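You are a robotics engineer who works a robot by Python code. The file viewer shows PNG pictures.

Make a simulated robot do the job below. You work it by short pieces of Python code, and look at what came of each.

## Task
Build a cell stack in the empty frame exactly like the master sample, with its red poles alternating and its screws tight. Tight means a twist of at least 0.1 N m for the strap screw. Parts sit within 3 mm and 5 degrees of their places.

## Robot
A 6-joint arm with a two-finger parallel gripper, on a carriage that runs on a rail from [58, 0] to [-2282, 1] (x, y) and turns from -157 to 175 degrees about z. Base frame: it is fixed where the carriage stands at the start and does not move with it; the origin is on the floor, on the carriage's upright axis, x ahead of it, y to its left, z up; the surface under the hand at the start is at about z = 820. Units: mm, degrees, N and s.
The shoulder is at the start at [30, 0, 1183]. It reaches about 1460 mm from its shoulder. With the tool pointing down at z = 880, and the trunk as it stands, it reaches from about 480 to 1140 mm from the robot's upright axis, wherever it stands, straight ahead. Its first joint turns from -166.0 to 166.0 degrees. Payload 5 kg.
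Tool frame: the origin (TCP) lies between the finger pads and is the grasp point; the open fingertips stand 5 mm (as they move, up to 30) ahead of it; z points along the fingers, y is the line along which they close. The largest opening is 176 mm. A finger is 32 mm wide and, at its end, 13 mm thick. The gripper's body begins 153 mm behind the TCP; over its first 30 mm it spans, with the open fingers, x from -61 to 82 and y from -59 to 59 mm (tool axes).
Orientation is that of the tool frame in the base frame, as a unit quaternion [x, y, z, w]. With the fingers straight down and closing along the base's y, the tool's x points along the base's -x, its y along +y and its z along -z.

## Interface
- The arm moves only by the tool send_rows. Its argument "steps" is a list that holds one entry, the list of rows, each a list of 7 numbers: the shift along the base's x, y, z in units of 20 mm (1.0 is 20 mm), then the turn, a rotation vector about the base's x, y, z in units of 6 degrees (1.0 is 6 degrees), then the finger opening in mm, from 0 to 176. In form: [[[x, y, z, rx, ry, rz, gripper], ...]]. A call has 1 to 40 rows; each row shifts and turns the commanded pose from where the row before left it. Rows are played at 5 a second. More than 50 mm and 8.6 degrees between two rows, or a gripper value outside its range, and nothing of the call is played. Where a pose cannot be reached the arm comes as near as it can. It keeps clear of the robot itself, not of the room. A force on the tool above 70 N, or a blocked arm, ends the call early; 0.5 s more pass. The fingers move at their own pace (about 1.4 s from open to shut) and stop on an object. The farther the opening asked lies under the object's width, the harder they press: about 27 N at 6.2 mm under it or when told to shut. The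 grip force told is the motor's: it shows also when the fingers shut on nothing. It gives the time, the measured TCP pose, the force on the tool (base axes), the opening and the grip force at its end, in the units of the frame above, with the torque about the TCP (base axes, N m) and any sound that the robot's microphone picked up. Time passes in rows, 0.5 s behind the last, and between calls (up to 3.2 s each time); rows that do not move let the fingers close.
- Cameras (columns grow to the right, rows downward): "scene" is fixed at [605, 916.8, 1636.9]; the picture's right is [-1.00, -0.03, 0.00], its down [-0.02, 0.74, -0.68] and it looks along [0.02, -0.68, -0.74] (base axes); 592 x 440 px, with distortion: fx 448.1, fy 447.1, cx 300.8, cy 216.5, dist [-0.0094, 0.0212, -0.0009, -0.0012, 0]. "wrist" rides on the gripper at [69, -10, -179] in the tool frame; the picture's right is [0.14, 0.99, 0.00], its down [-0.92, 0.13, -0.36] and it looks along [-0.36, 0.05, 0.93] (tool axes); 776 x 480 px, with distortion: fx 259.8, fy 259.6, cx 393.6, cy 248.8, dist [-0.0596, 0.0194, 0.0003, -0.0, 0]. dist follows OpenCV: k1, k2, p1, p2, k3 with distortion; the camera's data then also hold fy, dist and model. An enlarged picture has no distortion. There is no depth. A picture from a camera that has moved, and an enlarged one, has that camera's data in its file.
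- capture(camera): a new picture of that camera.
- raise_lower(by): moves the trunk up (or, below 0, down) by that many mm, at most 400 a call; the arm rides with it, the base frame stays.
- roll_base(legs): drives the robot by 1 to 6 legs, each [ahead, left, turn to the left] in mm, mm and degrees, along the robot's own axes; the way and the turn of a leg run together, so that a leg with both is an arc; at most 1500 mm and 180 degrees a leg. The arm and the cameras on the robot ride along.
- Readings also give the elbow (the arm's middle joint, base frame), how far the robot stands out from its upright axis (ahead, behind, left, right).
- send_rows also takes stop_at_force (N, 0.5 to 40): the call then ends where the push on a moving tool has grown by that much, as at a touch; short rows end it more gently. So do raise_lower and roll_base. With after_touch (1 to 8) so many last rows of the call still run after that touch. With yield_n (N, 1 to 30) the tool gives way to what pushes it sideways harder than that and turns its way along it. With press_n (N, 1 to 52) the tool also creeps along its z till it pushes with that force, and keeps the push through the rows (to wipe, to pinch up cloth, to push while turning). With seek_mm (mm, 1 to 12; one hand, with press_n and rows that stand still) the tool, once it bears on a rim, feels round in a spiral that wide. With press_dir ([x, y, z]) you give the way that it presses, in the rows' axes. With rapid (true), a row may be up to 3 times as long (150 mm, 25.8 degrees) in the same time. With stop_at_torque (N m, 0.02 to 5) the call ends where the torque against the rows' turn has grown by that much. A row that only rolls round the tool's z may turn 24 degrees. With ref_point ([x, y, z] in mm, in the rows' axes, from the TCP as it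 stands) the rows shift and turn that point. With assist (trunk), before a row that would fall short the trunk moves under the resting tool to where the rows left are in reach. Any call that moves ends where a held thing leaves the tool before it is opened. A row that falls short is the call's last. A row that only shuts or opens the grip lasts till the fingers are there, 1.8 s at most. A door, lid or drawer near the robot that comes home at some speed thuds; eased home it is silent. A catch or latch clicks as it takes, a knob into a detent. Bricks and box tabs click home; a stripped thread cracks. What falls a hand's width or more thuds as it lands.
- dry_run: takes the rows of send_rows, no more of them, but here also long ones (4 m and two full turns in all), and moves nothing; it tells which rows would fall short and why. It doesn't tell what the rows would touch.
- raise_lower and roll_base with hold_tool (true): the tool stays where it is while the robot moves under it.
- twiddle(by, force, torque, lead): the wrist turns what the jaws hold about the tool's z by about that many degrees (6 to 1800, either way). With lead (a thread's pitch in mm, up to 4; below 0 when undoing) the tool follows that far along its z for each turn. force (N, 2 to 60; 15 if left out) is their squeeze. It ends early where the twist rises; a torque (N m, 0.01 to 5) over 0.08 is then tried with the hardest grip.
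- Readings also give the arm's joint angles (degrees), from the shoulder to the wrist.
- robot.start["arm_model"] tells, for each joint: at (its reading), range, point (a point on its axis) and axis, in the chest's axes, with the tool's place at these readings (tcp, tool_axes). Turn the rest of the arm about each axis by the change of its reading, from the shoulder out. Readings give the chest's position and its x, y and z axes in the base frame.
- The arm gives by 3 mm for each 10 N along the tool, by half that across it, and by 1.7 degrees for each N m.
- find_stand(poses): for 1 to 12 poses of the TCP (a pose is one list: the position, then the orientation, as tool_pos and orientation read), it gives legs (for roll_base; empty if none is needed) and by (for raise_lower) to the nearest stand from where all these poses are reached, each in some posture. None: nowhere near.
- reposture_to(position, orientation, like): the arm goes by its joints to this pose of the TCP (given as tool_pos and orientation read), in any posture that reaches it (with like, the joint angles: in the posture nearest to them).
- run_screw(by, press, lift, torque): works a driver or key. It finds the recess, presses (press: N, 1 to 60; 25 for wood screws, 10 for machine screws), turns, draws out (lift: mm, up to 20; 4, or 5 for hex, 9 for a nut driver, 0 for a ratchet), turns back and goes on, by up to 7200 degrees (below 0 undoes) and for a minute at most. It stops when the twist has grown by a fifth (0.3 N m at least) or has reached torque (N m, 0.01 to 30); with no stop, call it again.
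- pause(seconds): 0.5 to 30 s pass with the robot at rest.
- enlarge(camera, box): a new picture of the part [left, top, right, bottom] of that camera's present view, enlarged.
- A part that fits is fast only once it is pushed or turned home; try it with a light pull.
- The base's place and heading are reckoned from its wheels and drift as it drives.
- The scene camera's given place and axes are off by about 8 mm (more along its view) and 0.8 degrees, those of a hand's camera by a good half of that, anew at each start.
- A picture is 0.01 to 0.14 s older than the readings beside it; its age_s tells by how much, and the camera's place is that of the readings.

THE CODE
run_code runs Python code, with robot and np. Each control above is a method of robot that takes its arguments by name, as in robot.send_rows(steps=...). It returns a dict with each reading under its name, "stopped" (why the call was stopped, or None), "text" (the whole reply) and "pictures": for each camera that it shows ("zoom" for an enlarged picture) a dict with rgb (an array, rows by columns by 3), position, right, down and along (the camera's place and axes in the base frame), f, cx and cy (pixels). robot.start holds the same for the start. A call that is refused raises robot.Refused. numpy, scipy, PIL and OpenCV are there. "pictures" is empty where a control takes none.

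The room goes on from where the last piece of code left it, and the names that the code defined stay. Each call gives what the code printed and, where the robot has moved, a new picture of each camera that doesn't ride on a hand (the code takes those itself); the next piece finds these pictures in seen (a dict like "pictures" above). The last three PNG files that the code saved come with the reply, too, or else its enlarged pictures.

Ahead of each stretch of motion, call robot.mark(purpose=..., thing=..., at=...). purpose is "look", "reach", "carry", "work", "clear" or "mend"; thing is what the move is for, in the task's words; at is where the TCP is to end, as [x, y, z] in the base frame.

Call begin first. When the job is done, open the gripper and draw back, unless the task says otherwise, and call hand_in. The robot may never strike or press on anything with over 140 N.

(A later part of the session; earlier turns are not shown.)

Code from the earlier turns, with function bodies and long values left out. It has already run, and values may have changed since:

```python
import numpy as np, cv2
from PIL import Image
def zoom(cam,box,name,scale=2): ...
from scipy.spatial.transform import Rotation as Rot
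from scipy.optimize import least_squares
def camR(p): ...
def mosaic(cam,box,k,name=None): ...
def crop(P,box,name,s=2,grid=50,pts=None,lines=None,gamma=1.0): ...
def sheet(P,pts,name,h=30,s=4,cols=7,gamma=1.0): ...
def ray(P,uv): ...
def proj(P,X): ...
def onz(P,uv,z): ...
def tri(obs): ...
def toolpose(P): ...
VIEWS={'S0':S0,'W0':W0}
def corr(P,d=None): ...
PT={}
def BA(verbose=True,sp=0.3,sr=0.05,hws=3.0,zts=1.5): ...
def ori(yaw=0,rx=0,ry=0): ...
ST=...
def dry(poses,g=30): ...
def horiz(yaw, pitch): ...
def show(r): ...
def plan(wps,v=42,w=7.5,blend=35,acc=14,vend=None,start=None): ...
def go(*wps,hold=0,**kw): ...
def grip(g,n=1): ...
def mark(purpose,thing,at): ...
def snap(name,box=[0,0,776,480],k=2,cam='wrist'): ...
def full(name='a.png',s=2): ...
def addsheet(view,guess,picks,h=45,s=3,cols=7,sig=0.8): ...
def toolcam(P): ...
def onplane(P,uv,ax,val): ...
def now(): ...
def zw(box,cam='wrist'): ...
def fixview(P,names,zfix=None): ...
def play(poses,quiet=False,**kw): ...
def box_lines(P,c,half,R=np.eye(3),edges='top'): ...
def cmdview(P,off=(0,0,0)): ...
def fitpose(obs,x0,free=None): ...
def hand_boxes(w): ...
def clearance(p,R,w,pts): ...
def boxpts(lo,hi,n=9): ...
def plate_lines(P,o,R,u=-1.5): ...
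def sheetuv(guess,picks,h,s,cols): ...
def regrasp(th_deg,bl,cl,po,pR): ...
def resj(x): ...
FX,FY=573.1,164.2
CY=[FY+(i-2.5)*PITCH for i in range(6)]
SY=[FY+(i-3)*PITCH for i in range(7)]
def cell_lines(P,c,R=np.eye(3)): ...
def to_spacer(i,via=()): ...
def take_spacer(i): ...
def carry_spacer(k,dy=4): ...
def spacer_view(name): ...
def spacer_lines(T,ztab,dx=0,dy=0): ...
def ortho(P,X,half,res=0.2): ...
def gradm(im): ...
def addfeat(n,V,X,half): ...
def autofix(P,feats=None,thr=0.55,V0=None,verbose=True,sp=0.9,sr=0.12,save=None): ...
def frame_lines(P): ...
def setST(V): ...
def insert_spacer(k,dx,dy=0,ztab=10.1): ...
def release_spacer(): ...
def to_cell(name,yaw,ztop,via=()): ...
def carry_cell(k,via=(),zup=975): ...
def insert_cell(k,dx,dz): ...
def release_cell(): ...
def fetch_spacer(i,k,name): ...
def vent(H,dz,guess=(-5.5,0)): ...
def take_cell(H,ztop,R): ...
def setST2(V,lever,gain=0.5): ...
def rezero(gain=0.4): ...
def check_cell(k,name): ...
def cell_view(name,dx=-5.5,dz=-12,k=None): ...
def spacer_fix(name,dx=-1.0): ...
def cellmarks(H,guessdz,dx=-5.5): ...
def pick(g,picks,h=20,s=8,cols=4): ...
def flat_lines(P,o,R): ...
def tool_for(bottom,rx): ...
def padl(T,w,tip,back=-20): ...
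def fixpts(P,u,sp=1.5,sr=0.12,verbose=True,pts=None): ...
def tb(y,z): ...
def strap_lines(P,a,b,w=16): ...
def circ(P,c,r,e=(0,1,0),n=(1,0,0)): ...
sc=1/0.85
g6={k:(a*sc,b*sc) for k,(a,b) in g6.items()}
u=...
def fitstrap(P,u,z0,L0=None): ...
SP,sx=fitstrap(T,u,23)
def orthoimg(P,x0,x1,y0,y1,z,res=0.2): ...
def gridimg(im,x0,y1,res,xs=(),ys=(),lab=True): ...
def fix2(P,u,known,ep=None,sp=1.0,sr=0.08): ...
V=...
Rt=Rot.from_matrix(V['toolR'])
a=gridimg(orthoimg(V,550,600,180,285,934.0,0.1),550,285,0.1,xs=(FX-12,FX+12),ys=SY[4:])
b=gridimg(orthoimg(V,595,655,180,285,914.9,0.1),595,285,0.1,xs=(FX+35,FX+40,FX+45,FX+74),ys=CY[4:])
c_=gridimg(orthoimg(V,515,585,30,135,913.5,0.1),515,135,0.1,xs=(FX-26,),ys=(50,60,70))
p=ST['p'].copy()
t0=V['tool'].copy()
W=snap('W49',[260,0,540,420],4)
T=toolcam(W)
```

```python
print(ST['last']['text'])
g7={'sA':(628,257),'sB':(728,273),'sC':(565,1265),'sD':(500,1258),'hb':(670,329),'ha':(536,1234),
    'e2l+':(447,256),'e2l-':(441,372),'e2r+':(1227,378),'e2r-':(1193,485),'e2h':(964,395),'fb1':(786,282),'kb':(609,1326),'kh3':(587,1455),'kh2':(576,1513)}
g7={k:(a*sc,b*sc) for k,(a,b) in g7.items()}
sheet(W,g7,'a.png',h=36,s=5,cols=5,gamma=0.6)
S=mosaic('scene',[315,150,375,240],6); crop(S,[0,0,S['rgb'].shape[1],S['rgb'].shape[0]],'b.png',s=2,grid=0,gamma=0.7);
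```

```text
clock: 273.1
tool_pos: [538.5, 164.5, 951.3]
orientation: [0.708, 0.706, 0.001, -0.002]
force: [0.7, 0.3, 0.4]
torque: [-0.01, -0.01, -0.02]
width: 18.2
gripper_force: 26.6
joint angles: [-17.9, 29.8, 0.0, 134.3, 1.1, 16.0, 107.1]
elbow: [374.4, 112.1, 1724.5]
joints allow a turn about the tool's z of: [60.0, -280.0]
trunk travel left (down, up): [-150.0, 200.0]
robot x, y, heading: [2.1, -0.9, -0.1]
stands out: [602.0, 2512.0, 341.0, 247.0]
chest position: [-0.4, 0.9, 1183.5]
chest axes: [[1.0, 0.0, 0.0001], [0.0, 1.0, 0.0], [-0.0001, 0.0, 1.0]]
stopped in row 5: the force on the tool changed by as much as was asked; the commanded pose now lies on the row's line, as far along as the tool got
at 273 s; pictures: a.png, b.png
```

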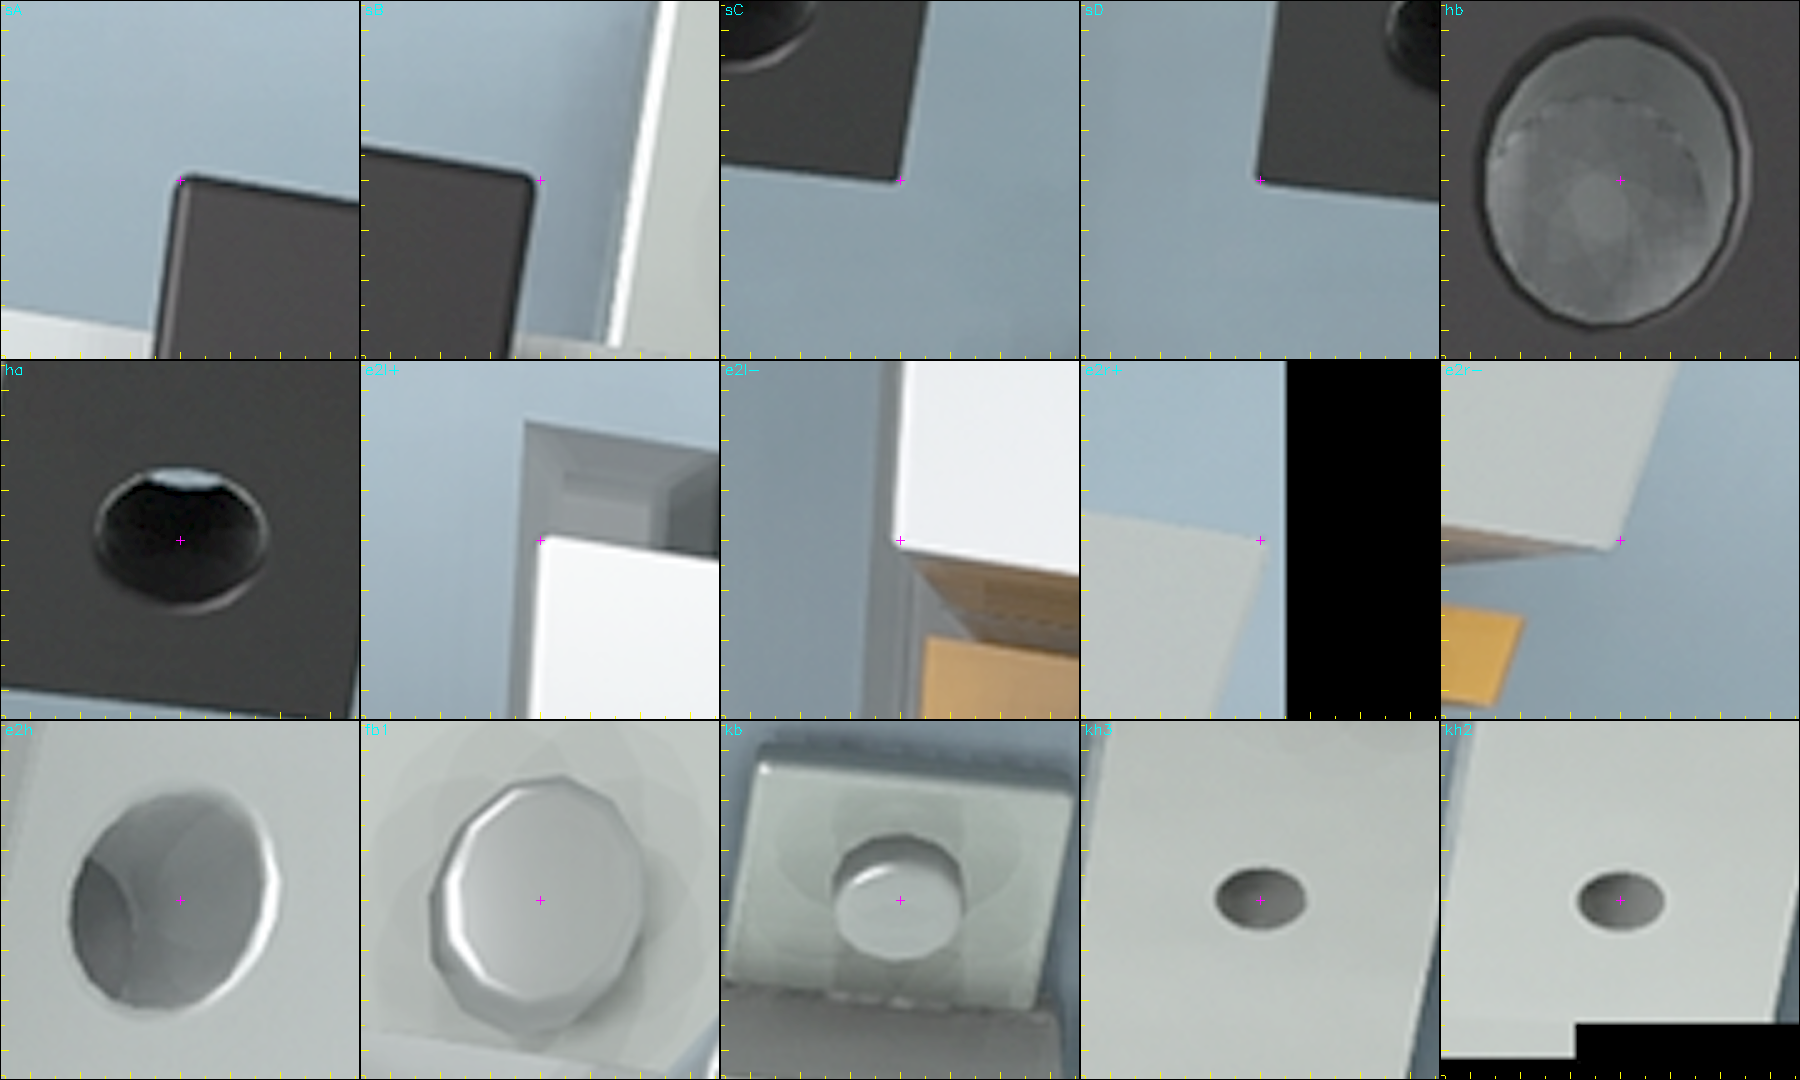

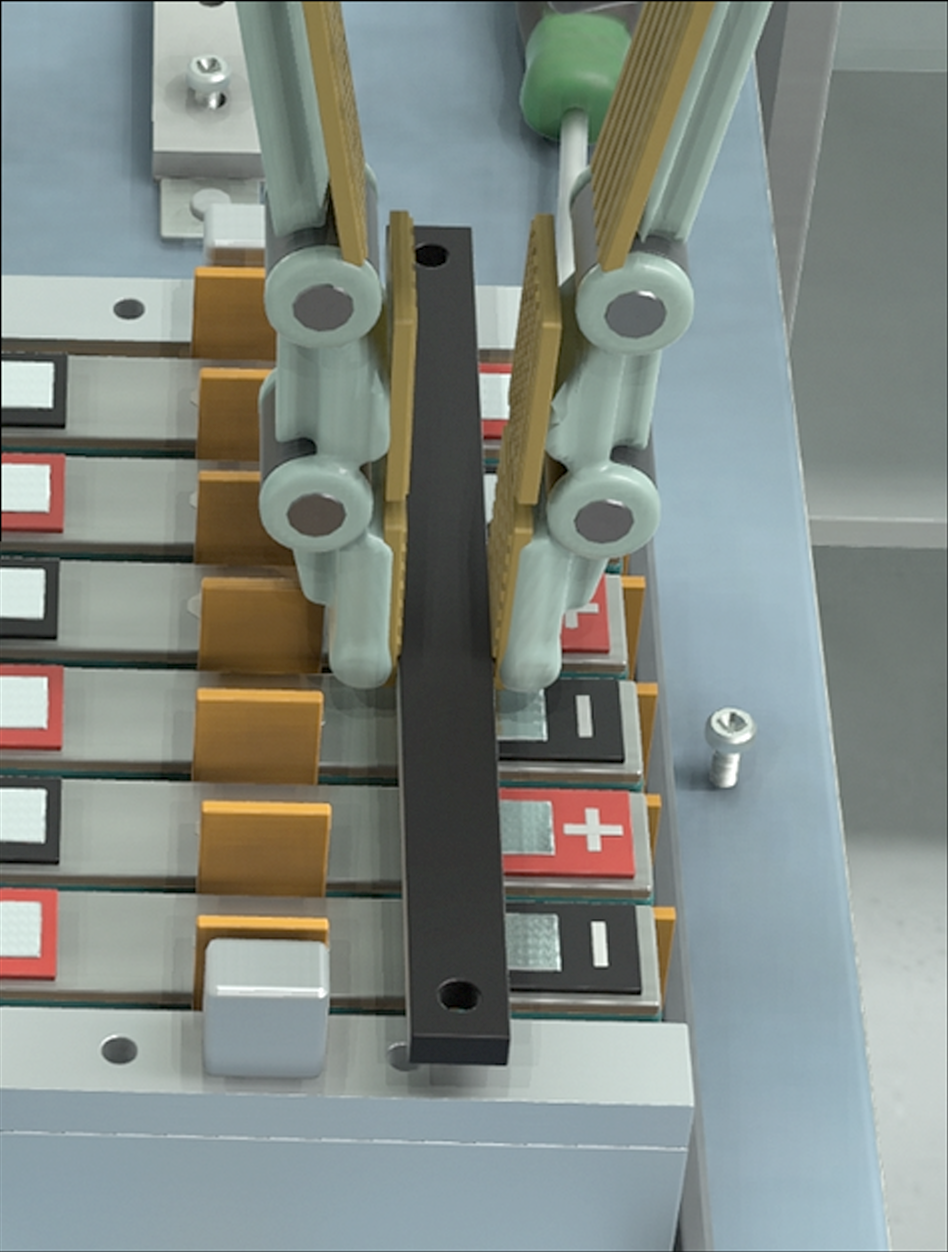

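```python
u7=pick(g7,{'sA':(176,172),'sB':(540,174),'sC':(898,184),'sD':(1254,183),'hb':(1615,177),'ha':(182,540),'e2l+':(540,533),'e2l-':(893,545),'e2r+':(1268,538),'e2r-':(1612,552),'e2h':(176,900),'fb1':(541,890),'kb':(898,912),'kh3':(1261,899),'kh2':(1621,901)},h=36,s=5,cols=5)
EPM={'e2l+':(-77.9,10,0),'e2l-':(-77.9,-10,0),'e2r+':(77.9,10,0),'e2r-':(77.9,-10,0),'e2h':(26,0,0)}
V48=V; V=fix2(W,u7,['fb1','kb','kh3','kh2'],EPM)
SP,sx=fitstrap(T,u7,23); Rt=Rot.from_matrix(V['toolR'])
for k in('ha','hb'): print(k,V['tool']+Rt.apply(SP[k]))
# heights of pad / plate / cell top : compare ortho pictures of an oblique view (W41) and this view
W41=VIEWS['W41']; g=dict((k,tuple(proj(corr(W41),PT[k]))) for k in['Lend','Rend','L7','R7'])
ST0=dict(ST); V41=fixpts(W41,pick(g,{'Lend':(195,222),'Rend':(620,222),'L7':(1045,238),'R7':(1455,228)},h=30,s=7),verbose=False)
ims=[]
for z in(912,913.5,915):
    ims.append(np.vstack([gridimg(orthoimg(P,602,652,220,260,z,0.09),602,260,0.09,xs=(613,628,643),ys=(232,246)) for P in(V,V41)]))
Image.fromarray(np.hstack(ims)).save('a.png')
```

```text
res [-0.1 -0.1  0.4  0.7 -0.2 -0.3 -0.1 -0.   0.3 -0.4  0.1  0.4  1.   0.1 -0.2 -0.1 -2.1  0.1] ep [573.1  267.75   0.01]
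true [537.83 164.68 953.12] err [1.65 0.43 1.84] rot [ 0.31  0.15 -0.21]
res [-0.6 -0.1 -0.2 -0.3  0.1 -0.1  0.5  0.3  0.5  0.1 -0.3  0.1  0.1 -0.6] x [ -0.77   0.02  22.43  -0.02   0.06 103.69   9.77   8.94]
ha [537.3   60.35 930.18]
hb [538.27 267.72 931.2 ]
at 273 s; pictures: a.png
```

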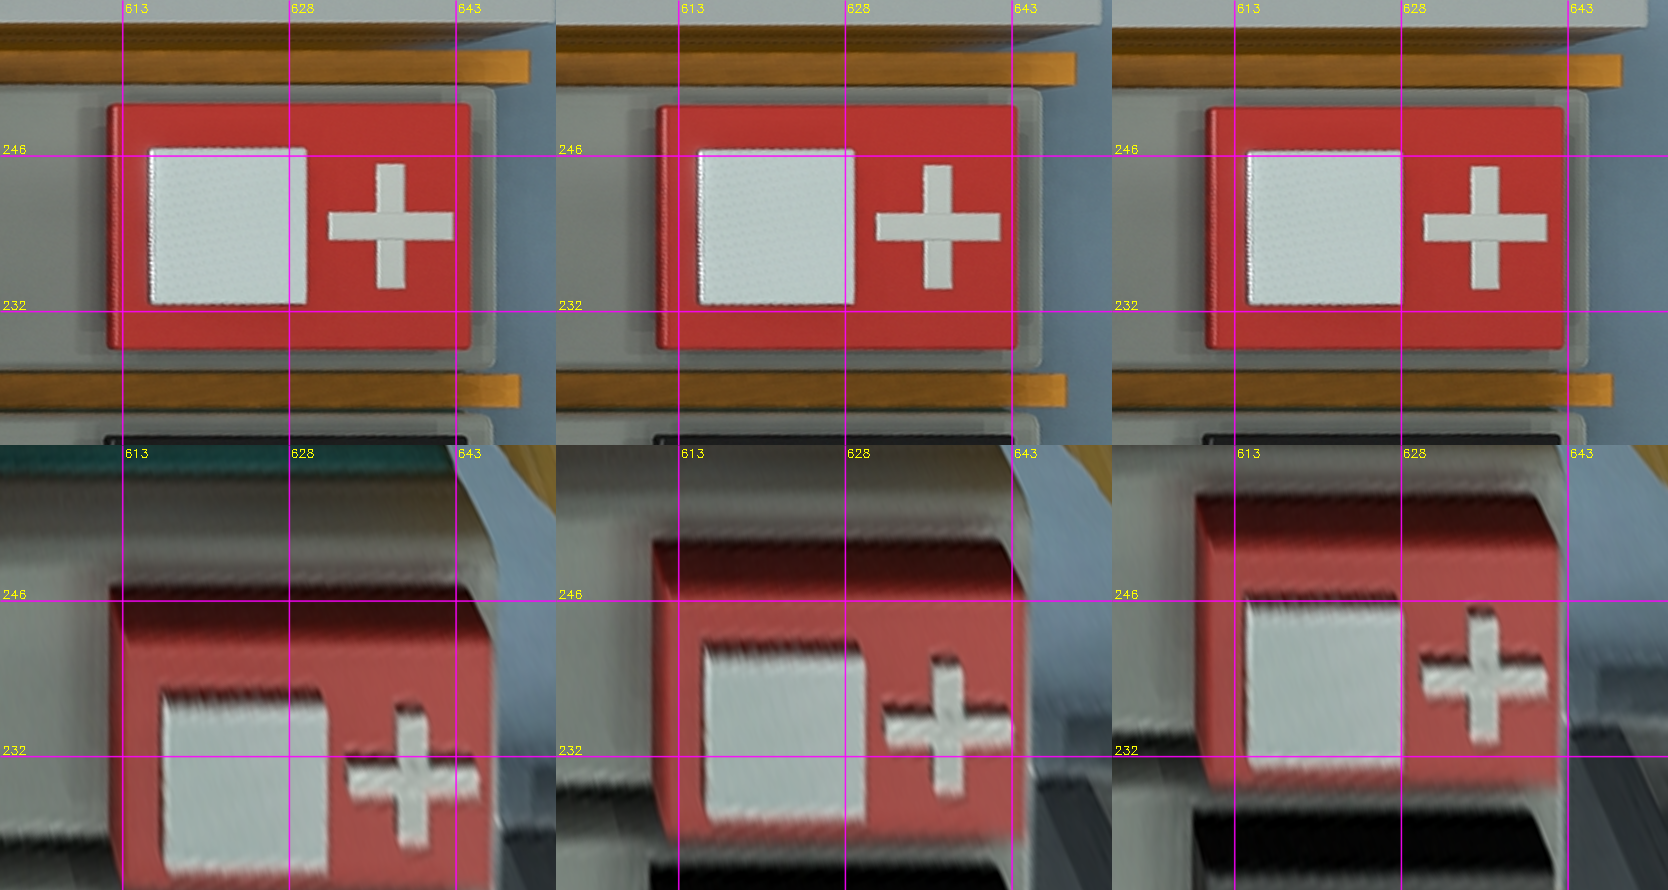

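```python
p=ST['p'].copy(); t0=V['tool'].copy()
mark('mend','strap',(532.3,164.6,945.5))
r=go((p+[-5.5,-0.05,0.7],),(p+[-5.5,-0.05,944.6-t0[2]],),v=5,vend=2.5,blend=1.5,stop_at_force=3,hold=1); now(); print('true z approx',t0[2]+ST['p'][2]-p[2], ST['last'].get('mean force'))
W=snap('W50',[260,0,560,420],4); VW=corr(W); T=toolcam(W)
S=mosaic('scene',[315,150,375,240],6); crop(S,[0,0,S['rgb'].shape[1],S['rgb'].shape[0]],'b.png',s=2,grid=0,gamma=0.7)
def guess(V,T,SP,extra=('fb1','kb','kh3','kh2'),ep=(573.0,267.8)):
    g={k:tuple(proj(T,SP[k])) for k in SP}
    g.update({k:tuple(proj(V,np.r_[ep,913.5]+m)) for k,m in EPM.items()}); g.update({k:tuple(proj(V,PT[k])) for k in extra}); return g
g7=guess(VW,T,SP); sheet(W,g7,'a.png',h=36,s=5,cols=5,gamma=0.6)
```

```text
STOPPED: stopped in row 5: the force on the tool changed by as much as was asked; the commanded pose now lies on the row's line, as far along as the tool got
t 274.6 pos [531.0, 165.8, 943.3] err [0.33 1.6  0.  ] rot [ 0.16  0.   -0.16] F [0.5, -0.3, 0.1] T [-0.01, -0.01, 0.01] w 18.2 gf 26.6 stop stopped in row 5: the force on the tool changed by as much as was asked; the commanded pose now lies on the row's line, as far along as the tool got {}
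rest pose [530.73 164.85 944.44] err [0.05 0.65 1.14] rot [ 0.4   0.14 -0.2 ]
true z approx 945.1369773778263 None
at 275 s; pictures: scene, b.png, a.png
```

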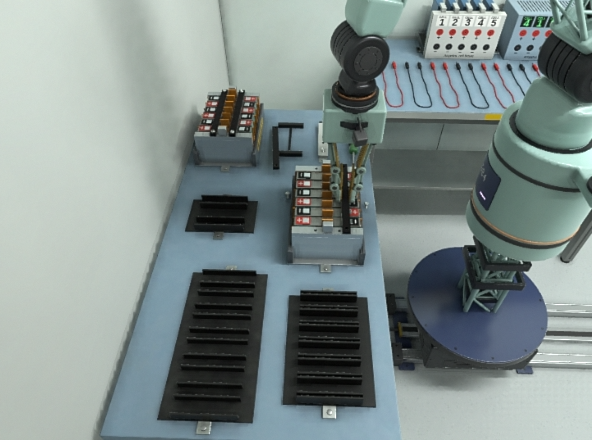

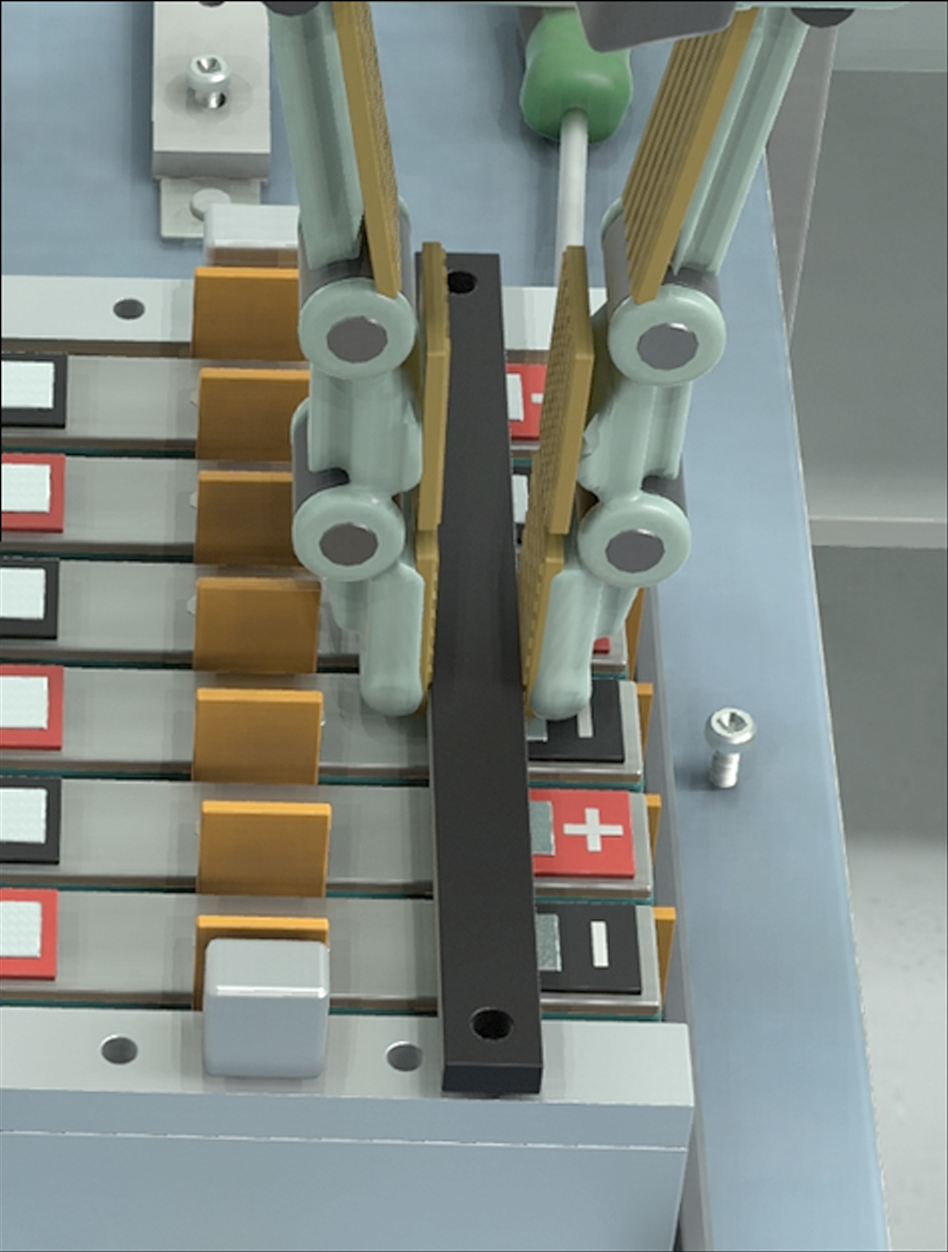

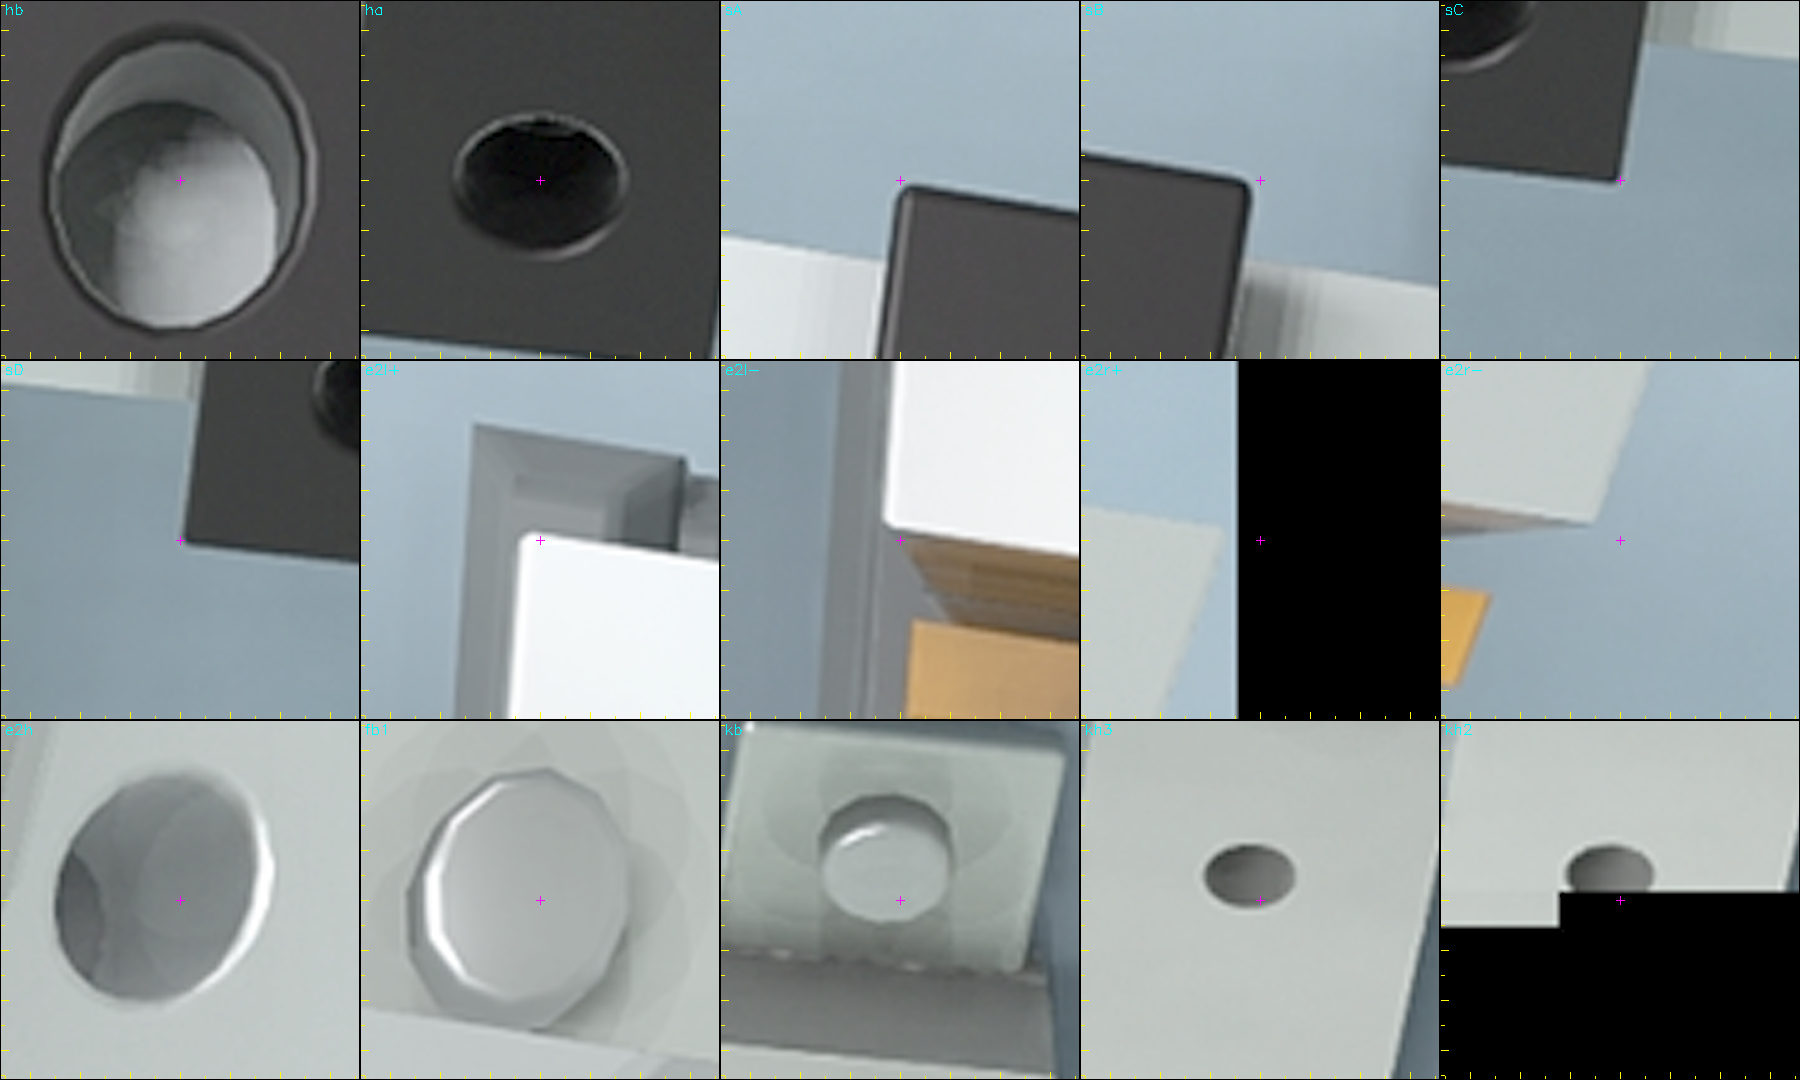

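```python
u7=pick(g7,{'hb':(180,181),'ha':(540,186),'sA':(897,182),'sB':(1255,180),'sC':(1618,184),'sD':(182,543),'e2l+':(520,531),'e2l-':(882,524),'e2r+':(1225,527),'e2r-':(1591,526),'e2h':(164,886),'fb1':(528,882),'kb':(886,873),'kh3':(1249,876),'kh2':(1610,875)},h=36,s=5,cols=5)
V=fix2(W,u7,['fb1','kb','kh3','kh2'],EPM)
SP,sx=fitstrap(T,u7,23); Rt=Rot.from_matrix(V['toolR'])
for k in('ha','hb'): print(k,V['tool']+Rt.apply(SP[k]))
a=gridimg(orthoimg(V,520,565,40,80,913.5,0.06),520,80,0.06,xs=(FX-26,),ys=(50,60,70)); b=gridimg(orthoimg(V,520,565,248,288,913.5,0.06),520,288,0.06,xs=(FX-26,),ys=(258,268,278))
Image.fromarray(np.hstack([a,b])).save('a.png')
```

```text
res [-0.1 -0.1  0.5  0.8 -0.  -0.1 -0.2 -0.1  0.4 -0.6  0.2  0.6  0.7 -0.  -0.2 -0.1 -2.   0.1] ep [572.91 267.51   0.05]
true [531.37 164.17 945.25] err [ 0.69 -0.03  1.95] rot [ 0.32  0.1  -0.16]
res [-0.5 -0.1 -0.  -0.3  0.  -0.1  0.4  0.3  0.4  0.  -0.4  0.2  0.1 -0.7] x [ -0.8   -0.01  22.27  -0.06   0.04 103.69   9.74   8.93]
ha [530.97  59.81 922.52]
hb [531.67 267.17 923.44]
at 275 s; pictures: a.png
```

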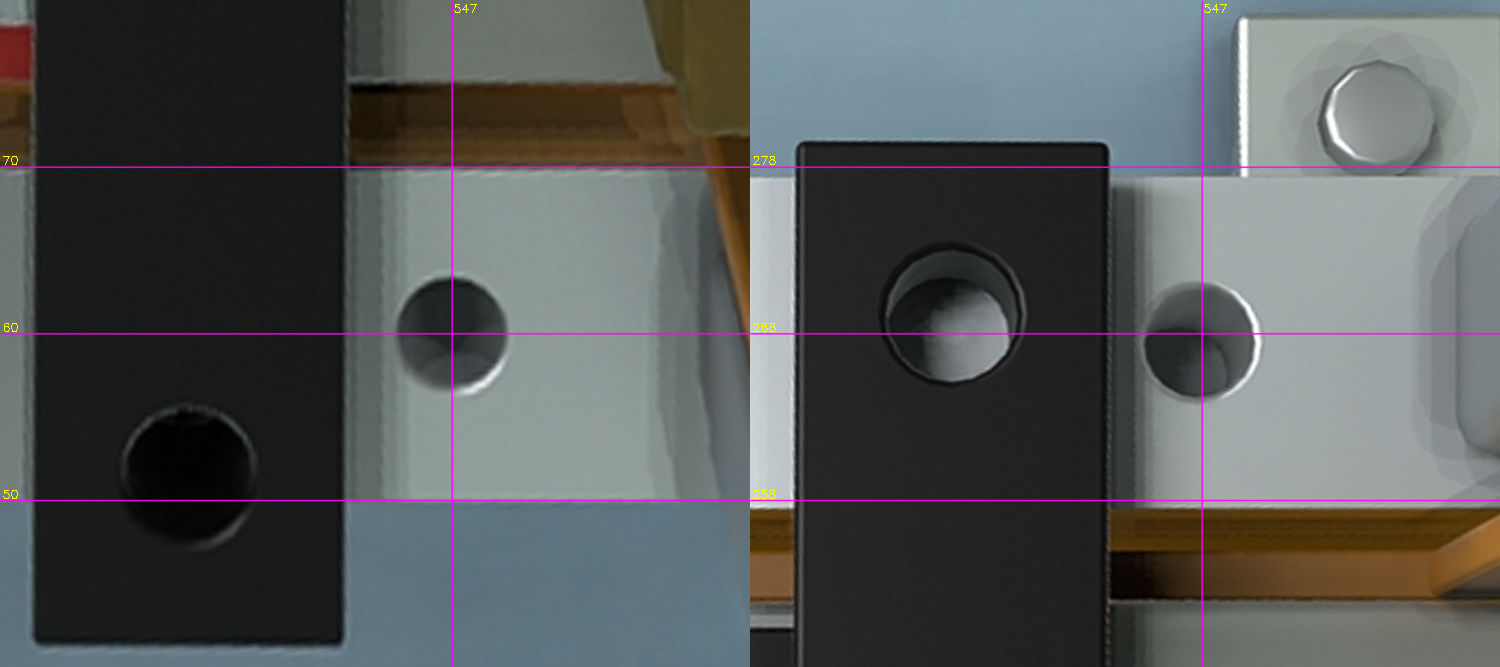

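```python
mark('clear','strap',ST['p']+[0,0,40]); grip(22,1)
ST['p']=V['tool']+[-0.2,0,-0.7]
a,b=PT['s2a'],PT['s2b']; e=(b-a)/np.linalg.norm(b-a); yv=np.cross(e,[0,0,1]); yv/=np.linalg.norm(yv); zv=np.cross(e,yv)
Rs2=Rot.from_matrix(np.array([e,yv,zv]).T); top2=(a+b)/2-15.3*e; pg=top2-22.5*zv; print(pg,zv)
mark('reach','strap',pg)
p=ST['p']
wps=[((p[0]-0.5,p[1],992),None,22),((620,10,990),None,28),(pg-zv*85,Rs2),(pg-zv*30,)]
ps=plan(wps,blend=22); print([q[0].round(0).tolist() for q in ps])
obst=np.vstack([boxpts((766,-303,820),(940,-48,869),15),boxpts((775,-290,869),(931,-60,916),15),boxpts((818,-290,916),(890,-60,937),15)])
print(np.min([clearance(p,R,g,obst) for p,R,g in ps+[(pg,Rs2,28)]],0))
play(ps+[ps[-1]]); now()
W=snap('W51',[280,0,520,400],3); VW=corr(W); T=toolcam(W)
crop(W,[0,0,W['rgb'].shape[1],W['rgb'].shape[0]],'a.png',s=1,grid=100,lines=strap_lines(cmdview(W),PT['s2a'],PT['s2b'],18),gamma=0.6);
```

```text
t 275.3 pos [530.5, 165.8, 943.7] err [-0.17  1.6   0.4 ] rot [ 0.16  0.   -0.16] F [-2.6, -0.4, 1.8] T [0.01, -0.05, 0.01] w 21.7 gf 0.1 stop None {}
[ 718.82 -143.53  860.2 ] [-0.01  0.11 -0.99]
[[531.0, 164.0, 952.0], [531.0, 164.0, 973.0], [539.0, 151.0, 991.0], [558.0, 117.0, 991.0], [577.0, 83.0, 991.0], [597.0, 50.0, 991.0], [617.0, 16.0, 989.0], [636.0, -17.0, 983.0], [656.0, -49.0, 974.0], [676.0, -82.0, 964.0], [696.0, -114.0, 955.0], [715.0, -144.0, 945.0], [719.0, -150.0, 919.0], [719.0, -148.0, 898.0], [719.0, -147.0, 890.0]]
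[ 17.78   3.78  23.42  76.76  98.87 105.67]
t 279.0 pos [717.8, -144.8, 888.3] err [-1.31  1.99 -1.72] rot [ 0.3   0.16 -0.29] F [-0.7, -0.6, 0.5] T [-0.02, 0.0, -0.05] w 27.9 gf 0.0 stop None {}
rest pose [ 719.59 -144.8   889.29] err [ 0.48  1.99 -0.72] rot [ 0.37  0.15 -0.21]
at 279 s; pictures: scene, a.png
```

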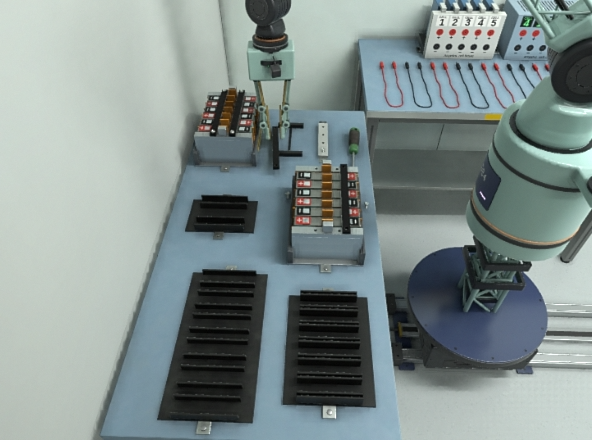

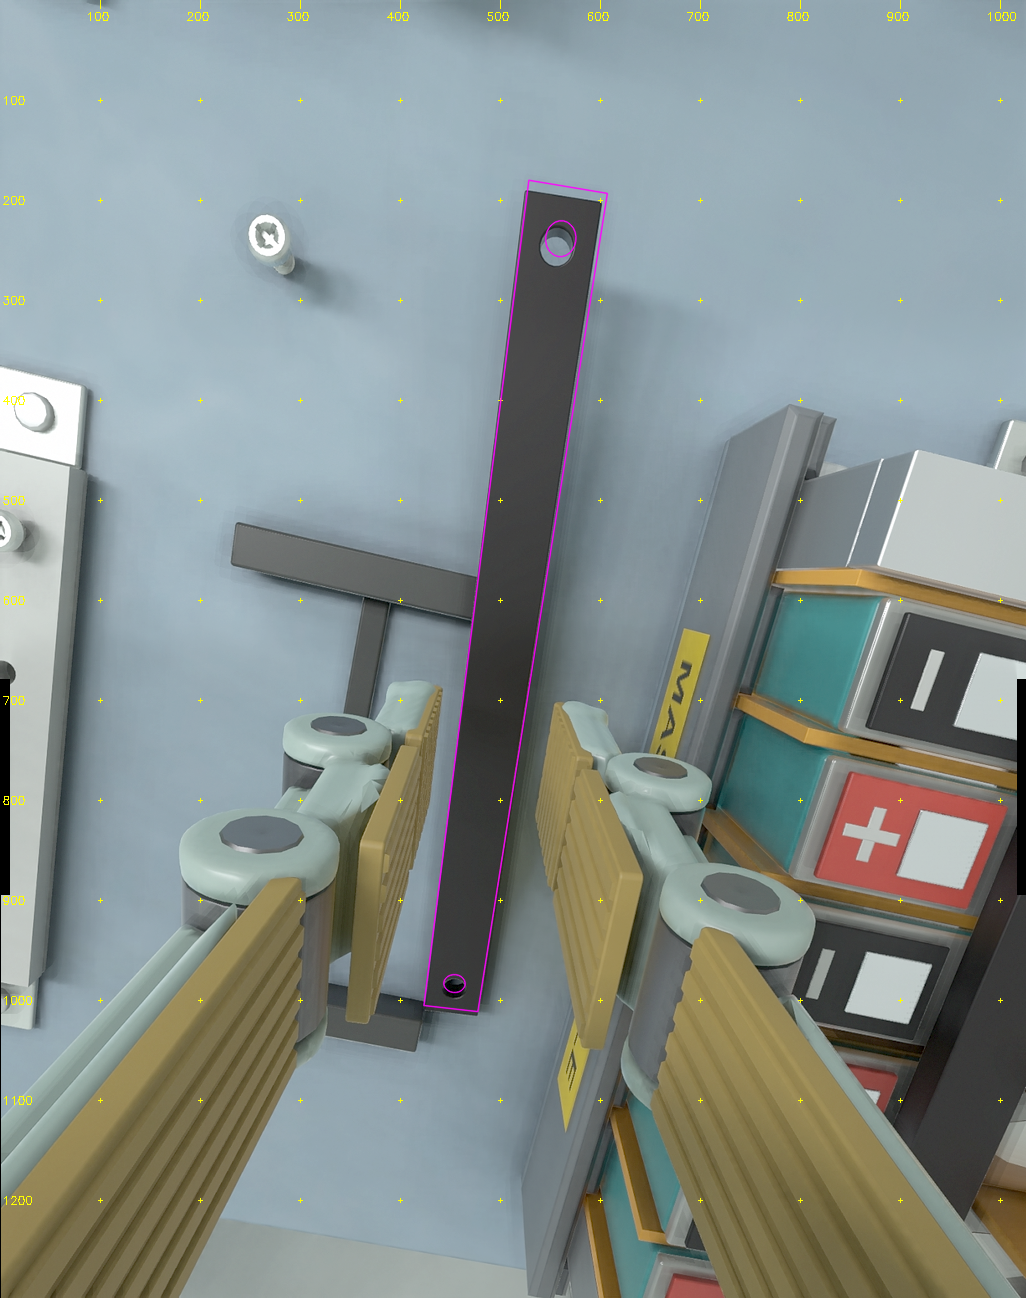

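```python
go((pg+[-0.3,-1.6,0.2],None,27),v=20,vend=7,stop_at_force=6)
grip(5,2); now()
mark('carry','strap',(FX+36,148.5,945))
p=ST['p']
wps=[((p[0]-1,p[1],905),),((680,-115,980),ori(-90)),((FX+37,20,985),),((FX+37,148.5,985),),((FX+37,148.5,974),)]
ps=plan(wps,v=32,acc=7,blend=20); print([q[0].round(0).tolist() for q in ps])
r=play(ps+[ps[-1]]*2); now()
W=snap('W52',[230,0,540,420],4); VW=corr(W); T=toolcam(W)
crop(W,[0,0,W['rgb'].shape[1],W['rgb'].shape[0]],'b.png',s=0.8,grid=100,gamma=0.7)
SPg={k:v+[16.1,0,0] for k,v in SP.items()}
g7=guess(VW,T,SPg,ep=(573,267.6)); sheet(W,g7,'a.png',h=36,s=5,cols=5,gamma=0.6)
```

```text
t 280.5 pos [717.9, -143.9, 861.2] err [-0.62  1.23  0.8 ] rot [ 0.38  0.24 -0.2 ] F [1.1, -0.1, -1.3] T [0.04, 0.02, 0.0] w 26.9 gf 0.1 stop None {}
t 281.5 pos [717.9, -143.7, 861.0] err [-0.62  1.43  0.6 ] rot [ 0.38  0.24 -0.2 ] F [-1.2, 0.4, -1.1] T [0.0, -0.01, -0.01] w 18.0 gf 26.5 stop None {}
rest pose [ 717.18 -144.29  861.61] err [-1.34  0.83  1.22] rot [ 0.43  0.28 -0.2 ]
[[718.0, -145.0, 864.0], [718.0, -145.0, 875.0], [717.0, -145.0, 893.0], [712.0, -141.0, 915.0], [699.0, -130.0, 942.0], [686.0, -120.0, 968.0], [672.0, -100.0, 980.0], [658.0, -73.0, 982.0], [644.0, -45.0, 983.0], [629.0, -17.0, 984.0], [616.0, 10.0, 985.0], [610.0, 40.0, 985.0], [610.0, 71.0, 985.0], [610.0, 102.0, 985.0], [610.0, 127.0, 985.0], [610.0, 144.0, 985.0], [610.0, 148.0, 978.0], [610.0, 148.0, 974.0]]
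t 285.6 pos [610.5, 150.3, 973.6] err [ 0.4  1.8 -0.4] rot [ 0.57  0.24 -0.16] F [-0.5, -0.3, -0.7] T [-0.01, -0.01, 0.03] w 18.0 gf 27.1 stop None {}
rest pose [609.83 149.24 975.71] err [-0.27  0.74  1.71] rot [ 0.58  0.19 -0.08]
at 286 s; pictures: scene, b.png, a.png
```

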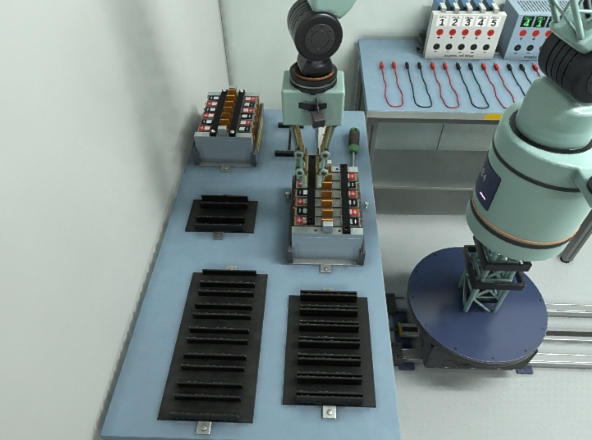

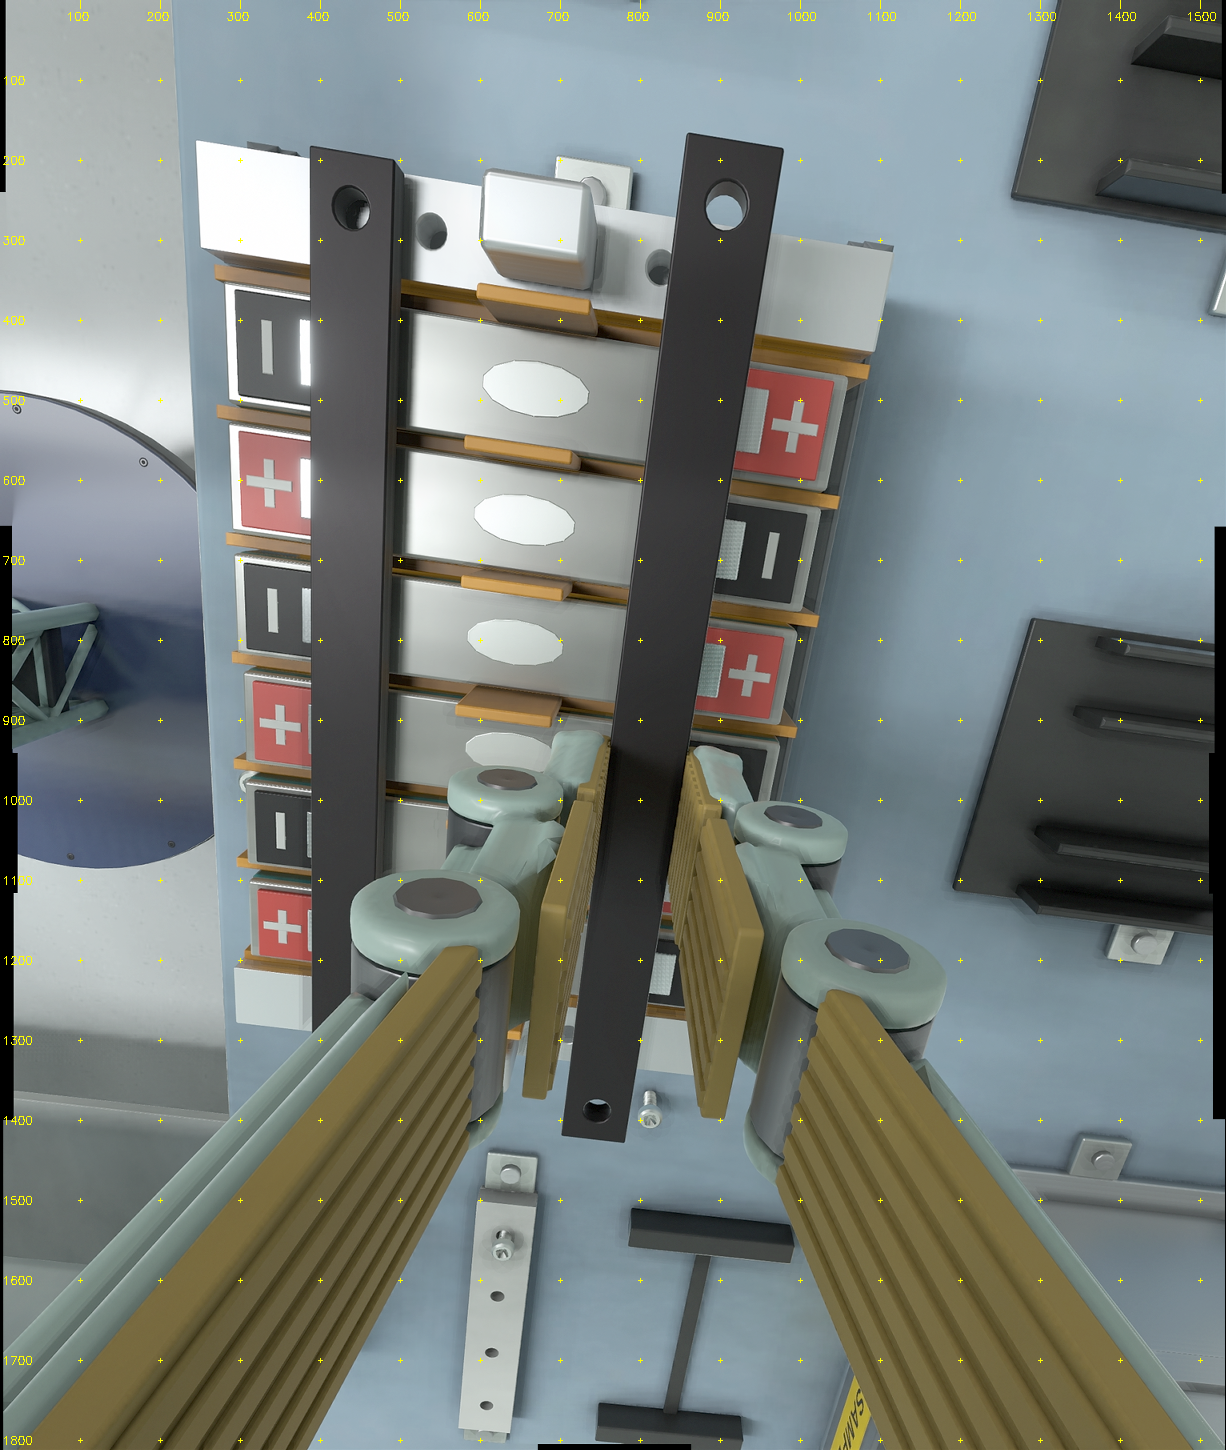

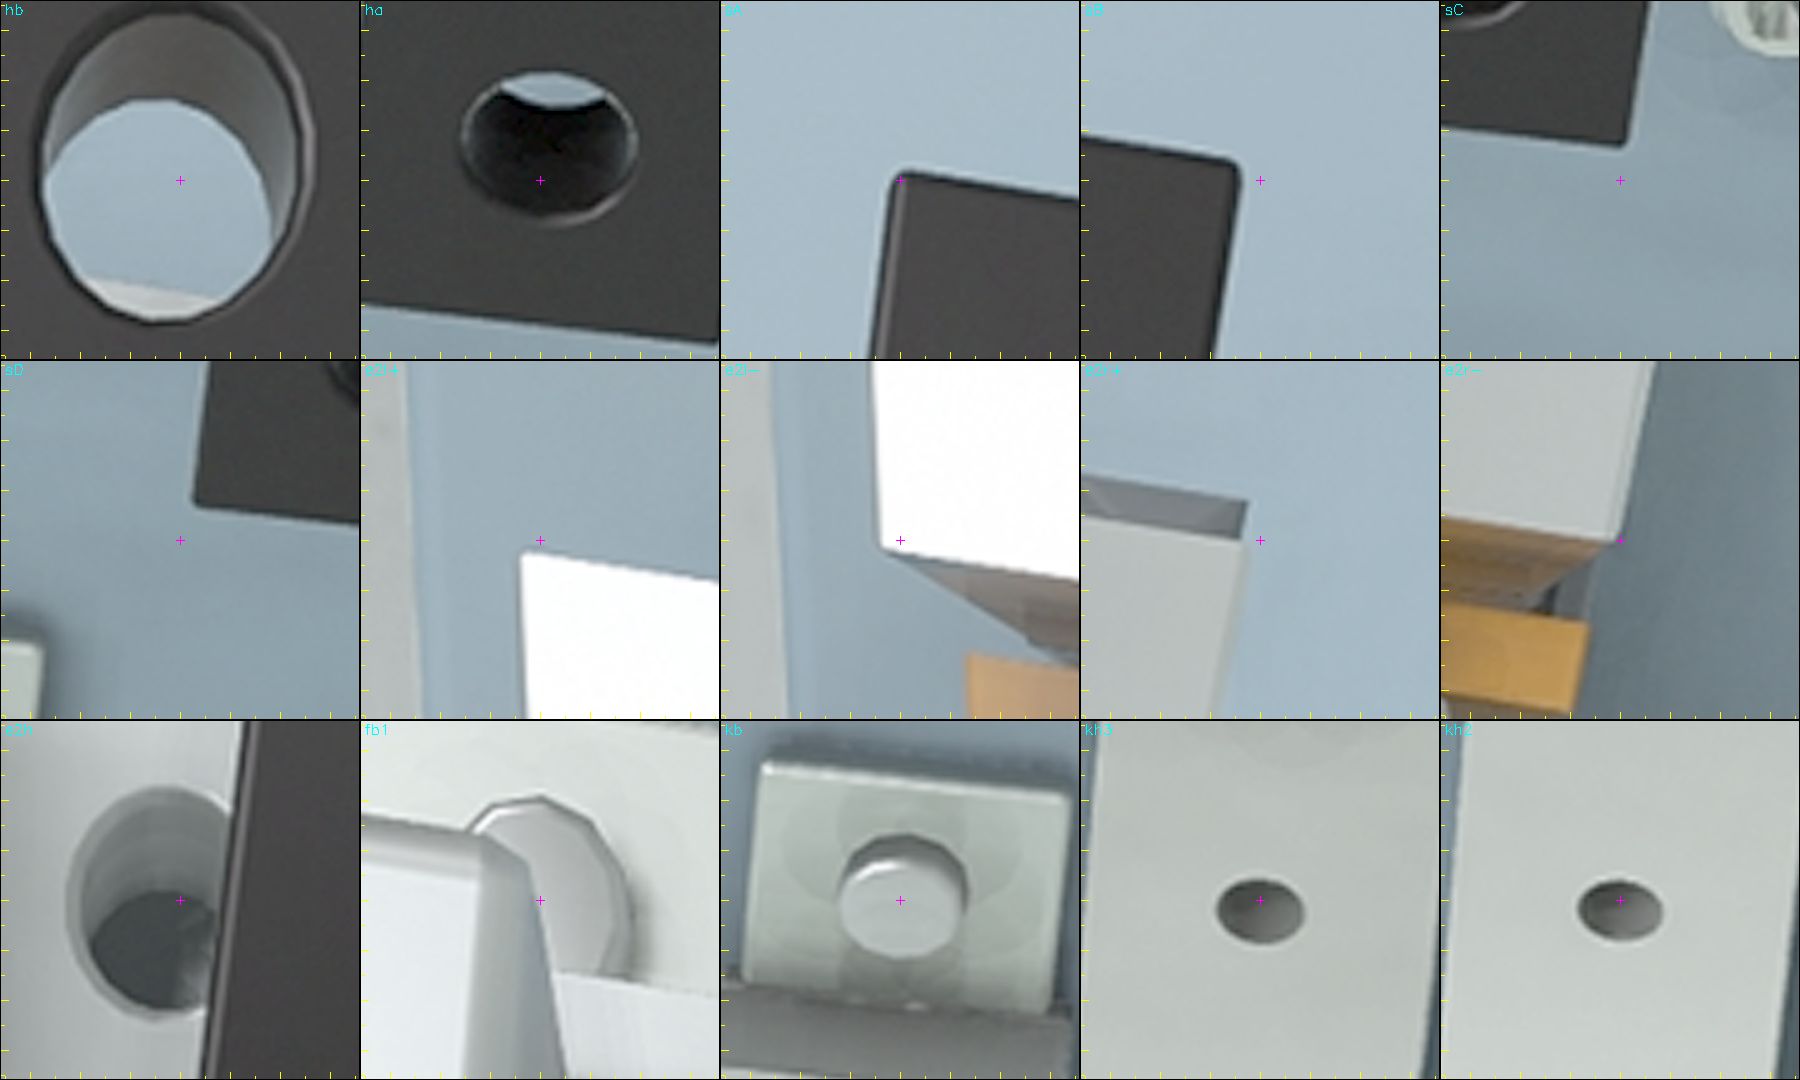

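```python
u7=pick(g7,{'hb':(173,161),'ha':(550,149),'sA':(893,168),'sB':(1244,161),'sC':(1627,149),'sD':(191,505),'e2l+':(519,550),'e2l-':(881,547),'e2r+':(1248,543),'e2r-':(1616,543),'e2h':(163,903),'fb1':(527,897),'kb':(901,909),'kh3':(1261,911),'kh2':(1620,910)},h=36,s=5,cols=5)
V=fix2(W,u7,['fb1','kb','kh3','kh2'],EPM)
SP,sx=fitstrap(T,u7,23); Rt=Rot.from_matrix(V['toolR'])
for k in('ha','hb'): print(k,V['tool']+Rt.apply(SP[k]))
a=gridimg(orthoimg(V,585,630,40,80,913.5,0.07),585,80,0.07,xs=(FX+26,),ys=(50,60,70)); b=gridimg(orthoimg(V,515,560,248,288,922.9,0.07),515,288,0.07,xs=(531.5,),ys=(267.5,))
c_=gridimg(orthoimg(V,550,595,150,190,934,0.07),550,190,0.07,xs=(FX-12,FX+12),ys=(SY[3],))
Image.fromarray(np.hstack([a,b,c_])).save('a.png')
```

```text
res [ 0.2  0.1 -0.4 -0.1 -0.1 -0.2  0.2  0.1 -0.  -0.4 -0.1  0.4  0.4 -0.3 -1.   0.   0.7  0.3] ep [573.03 267.32  -0.  ]
true [610.15 149.25 975.08] err [0.05 0.75 1.08] rot [ 0.61  0.19 -0.16]
res [-0.4 -0.2 -0.2 -0.4 -0.1 -0.3  0.4  0.5  0.4 -0.3 -0.2  0.6  0.1 -0.7] x [ 16.34  -0.02  23.79  -0.39  -0.1  103.69   9.73   8.93]
ha [609.98  62.16 951.07]
hb [610.23 269.53 951.86]
at 286 s; pictures: a.png
```

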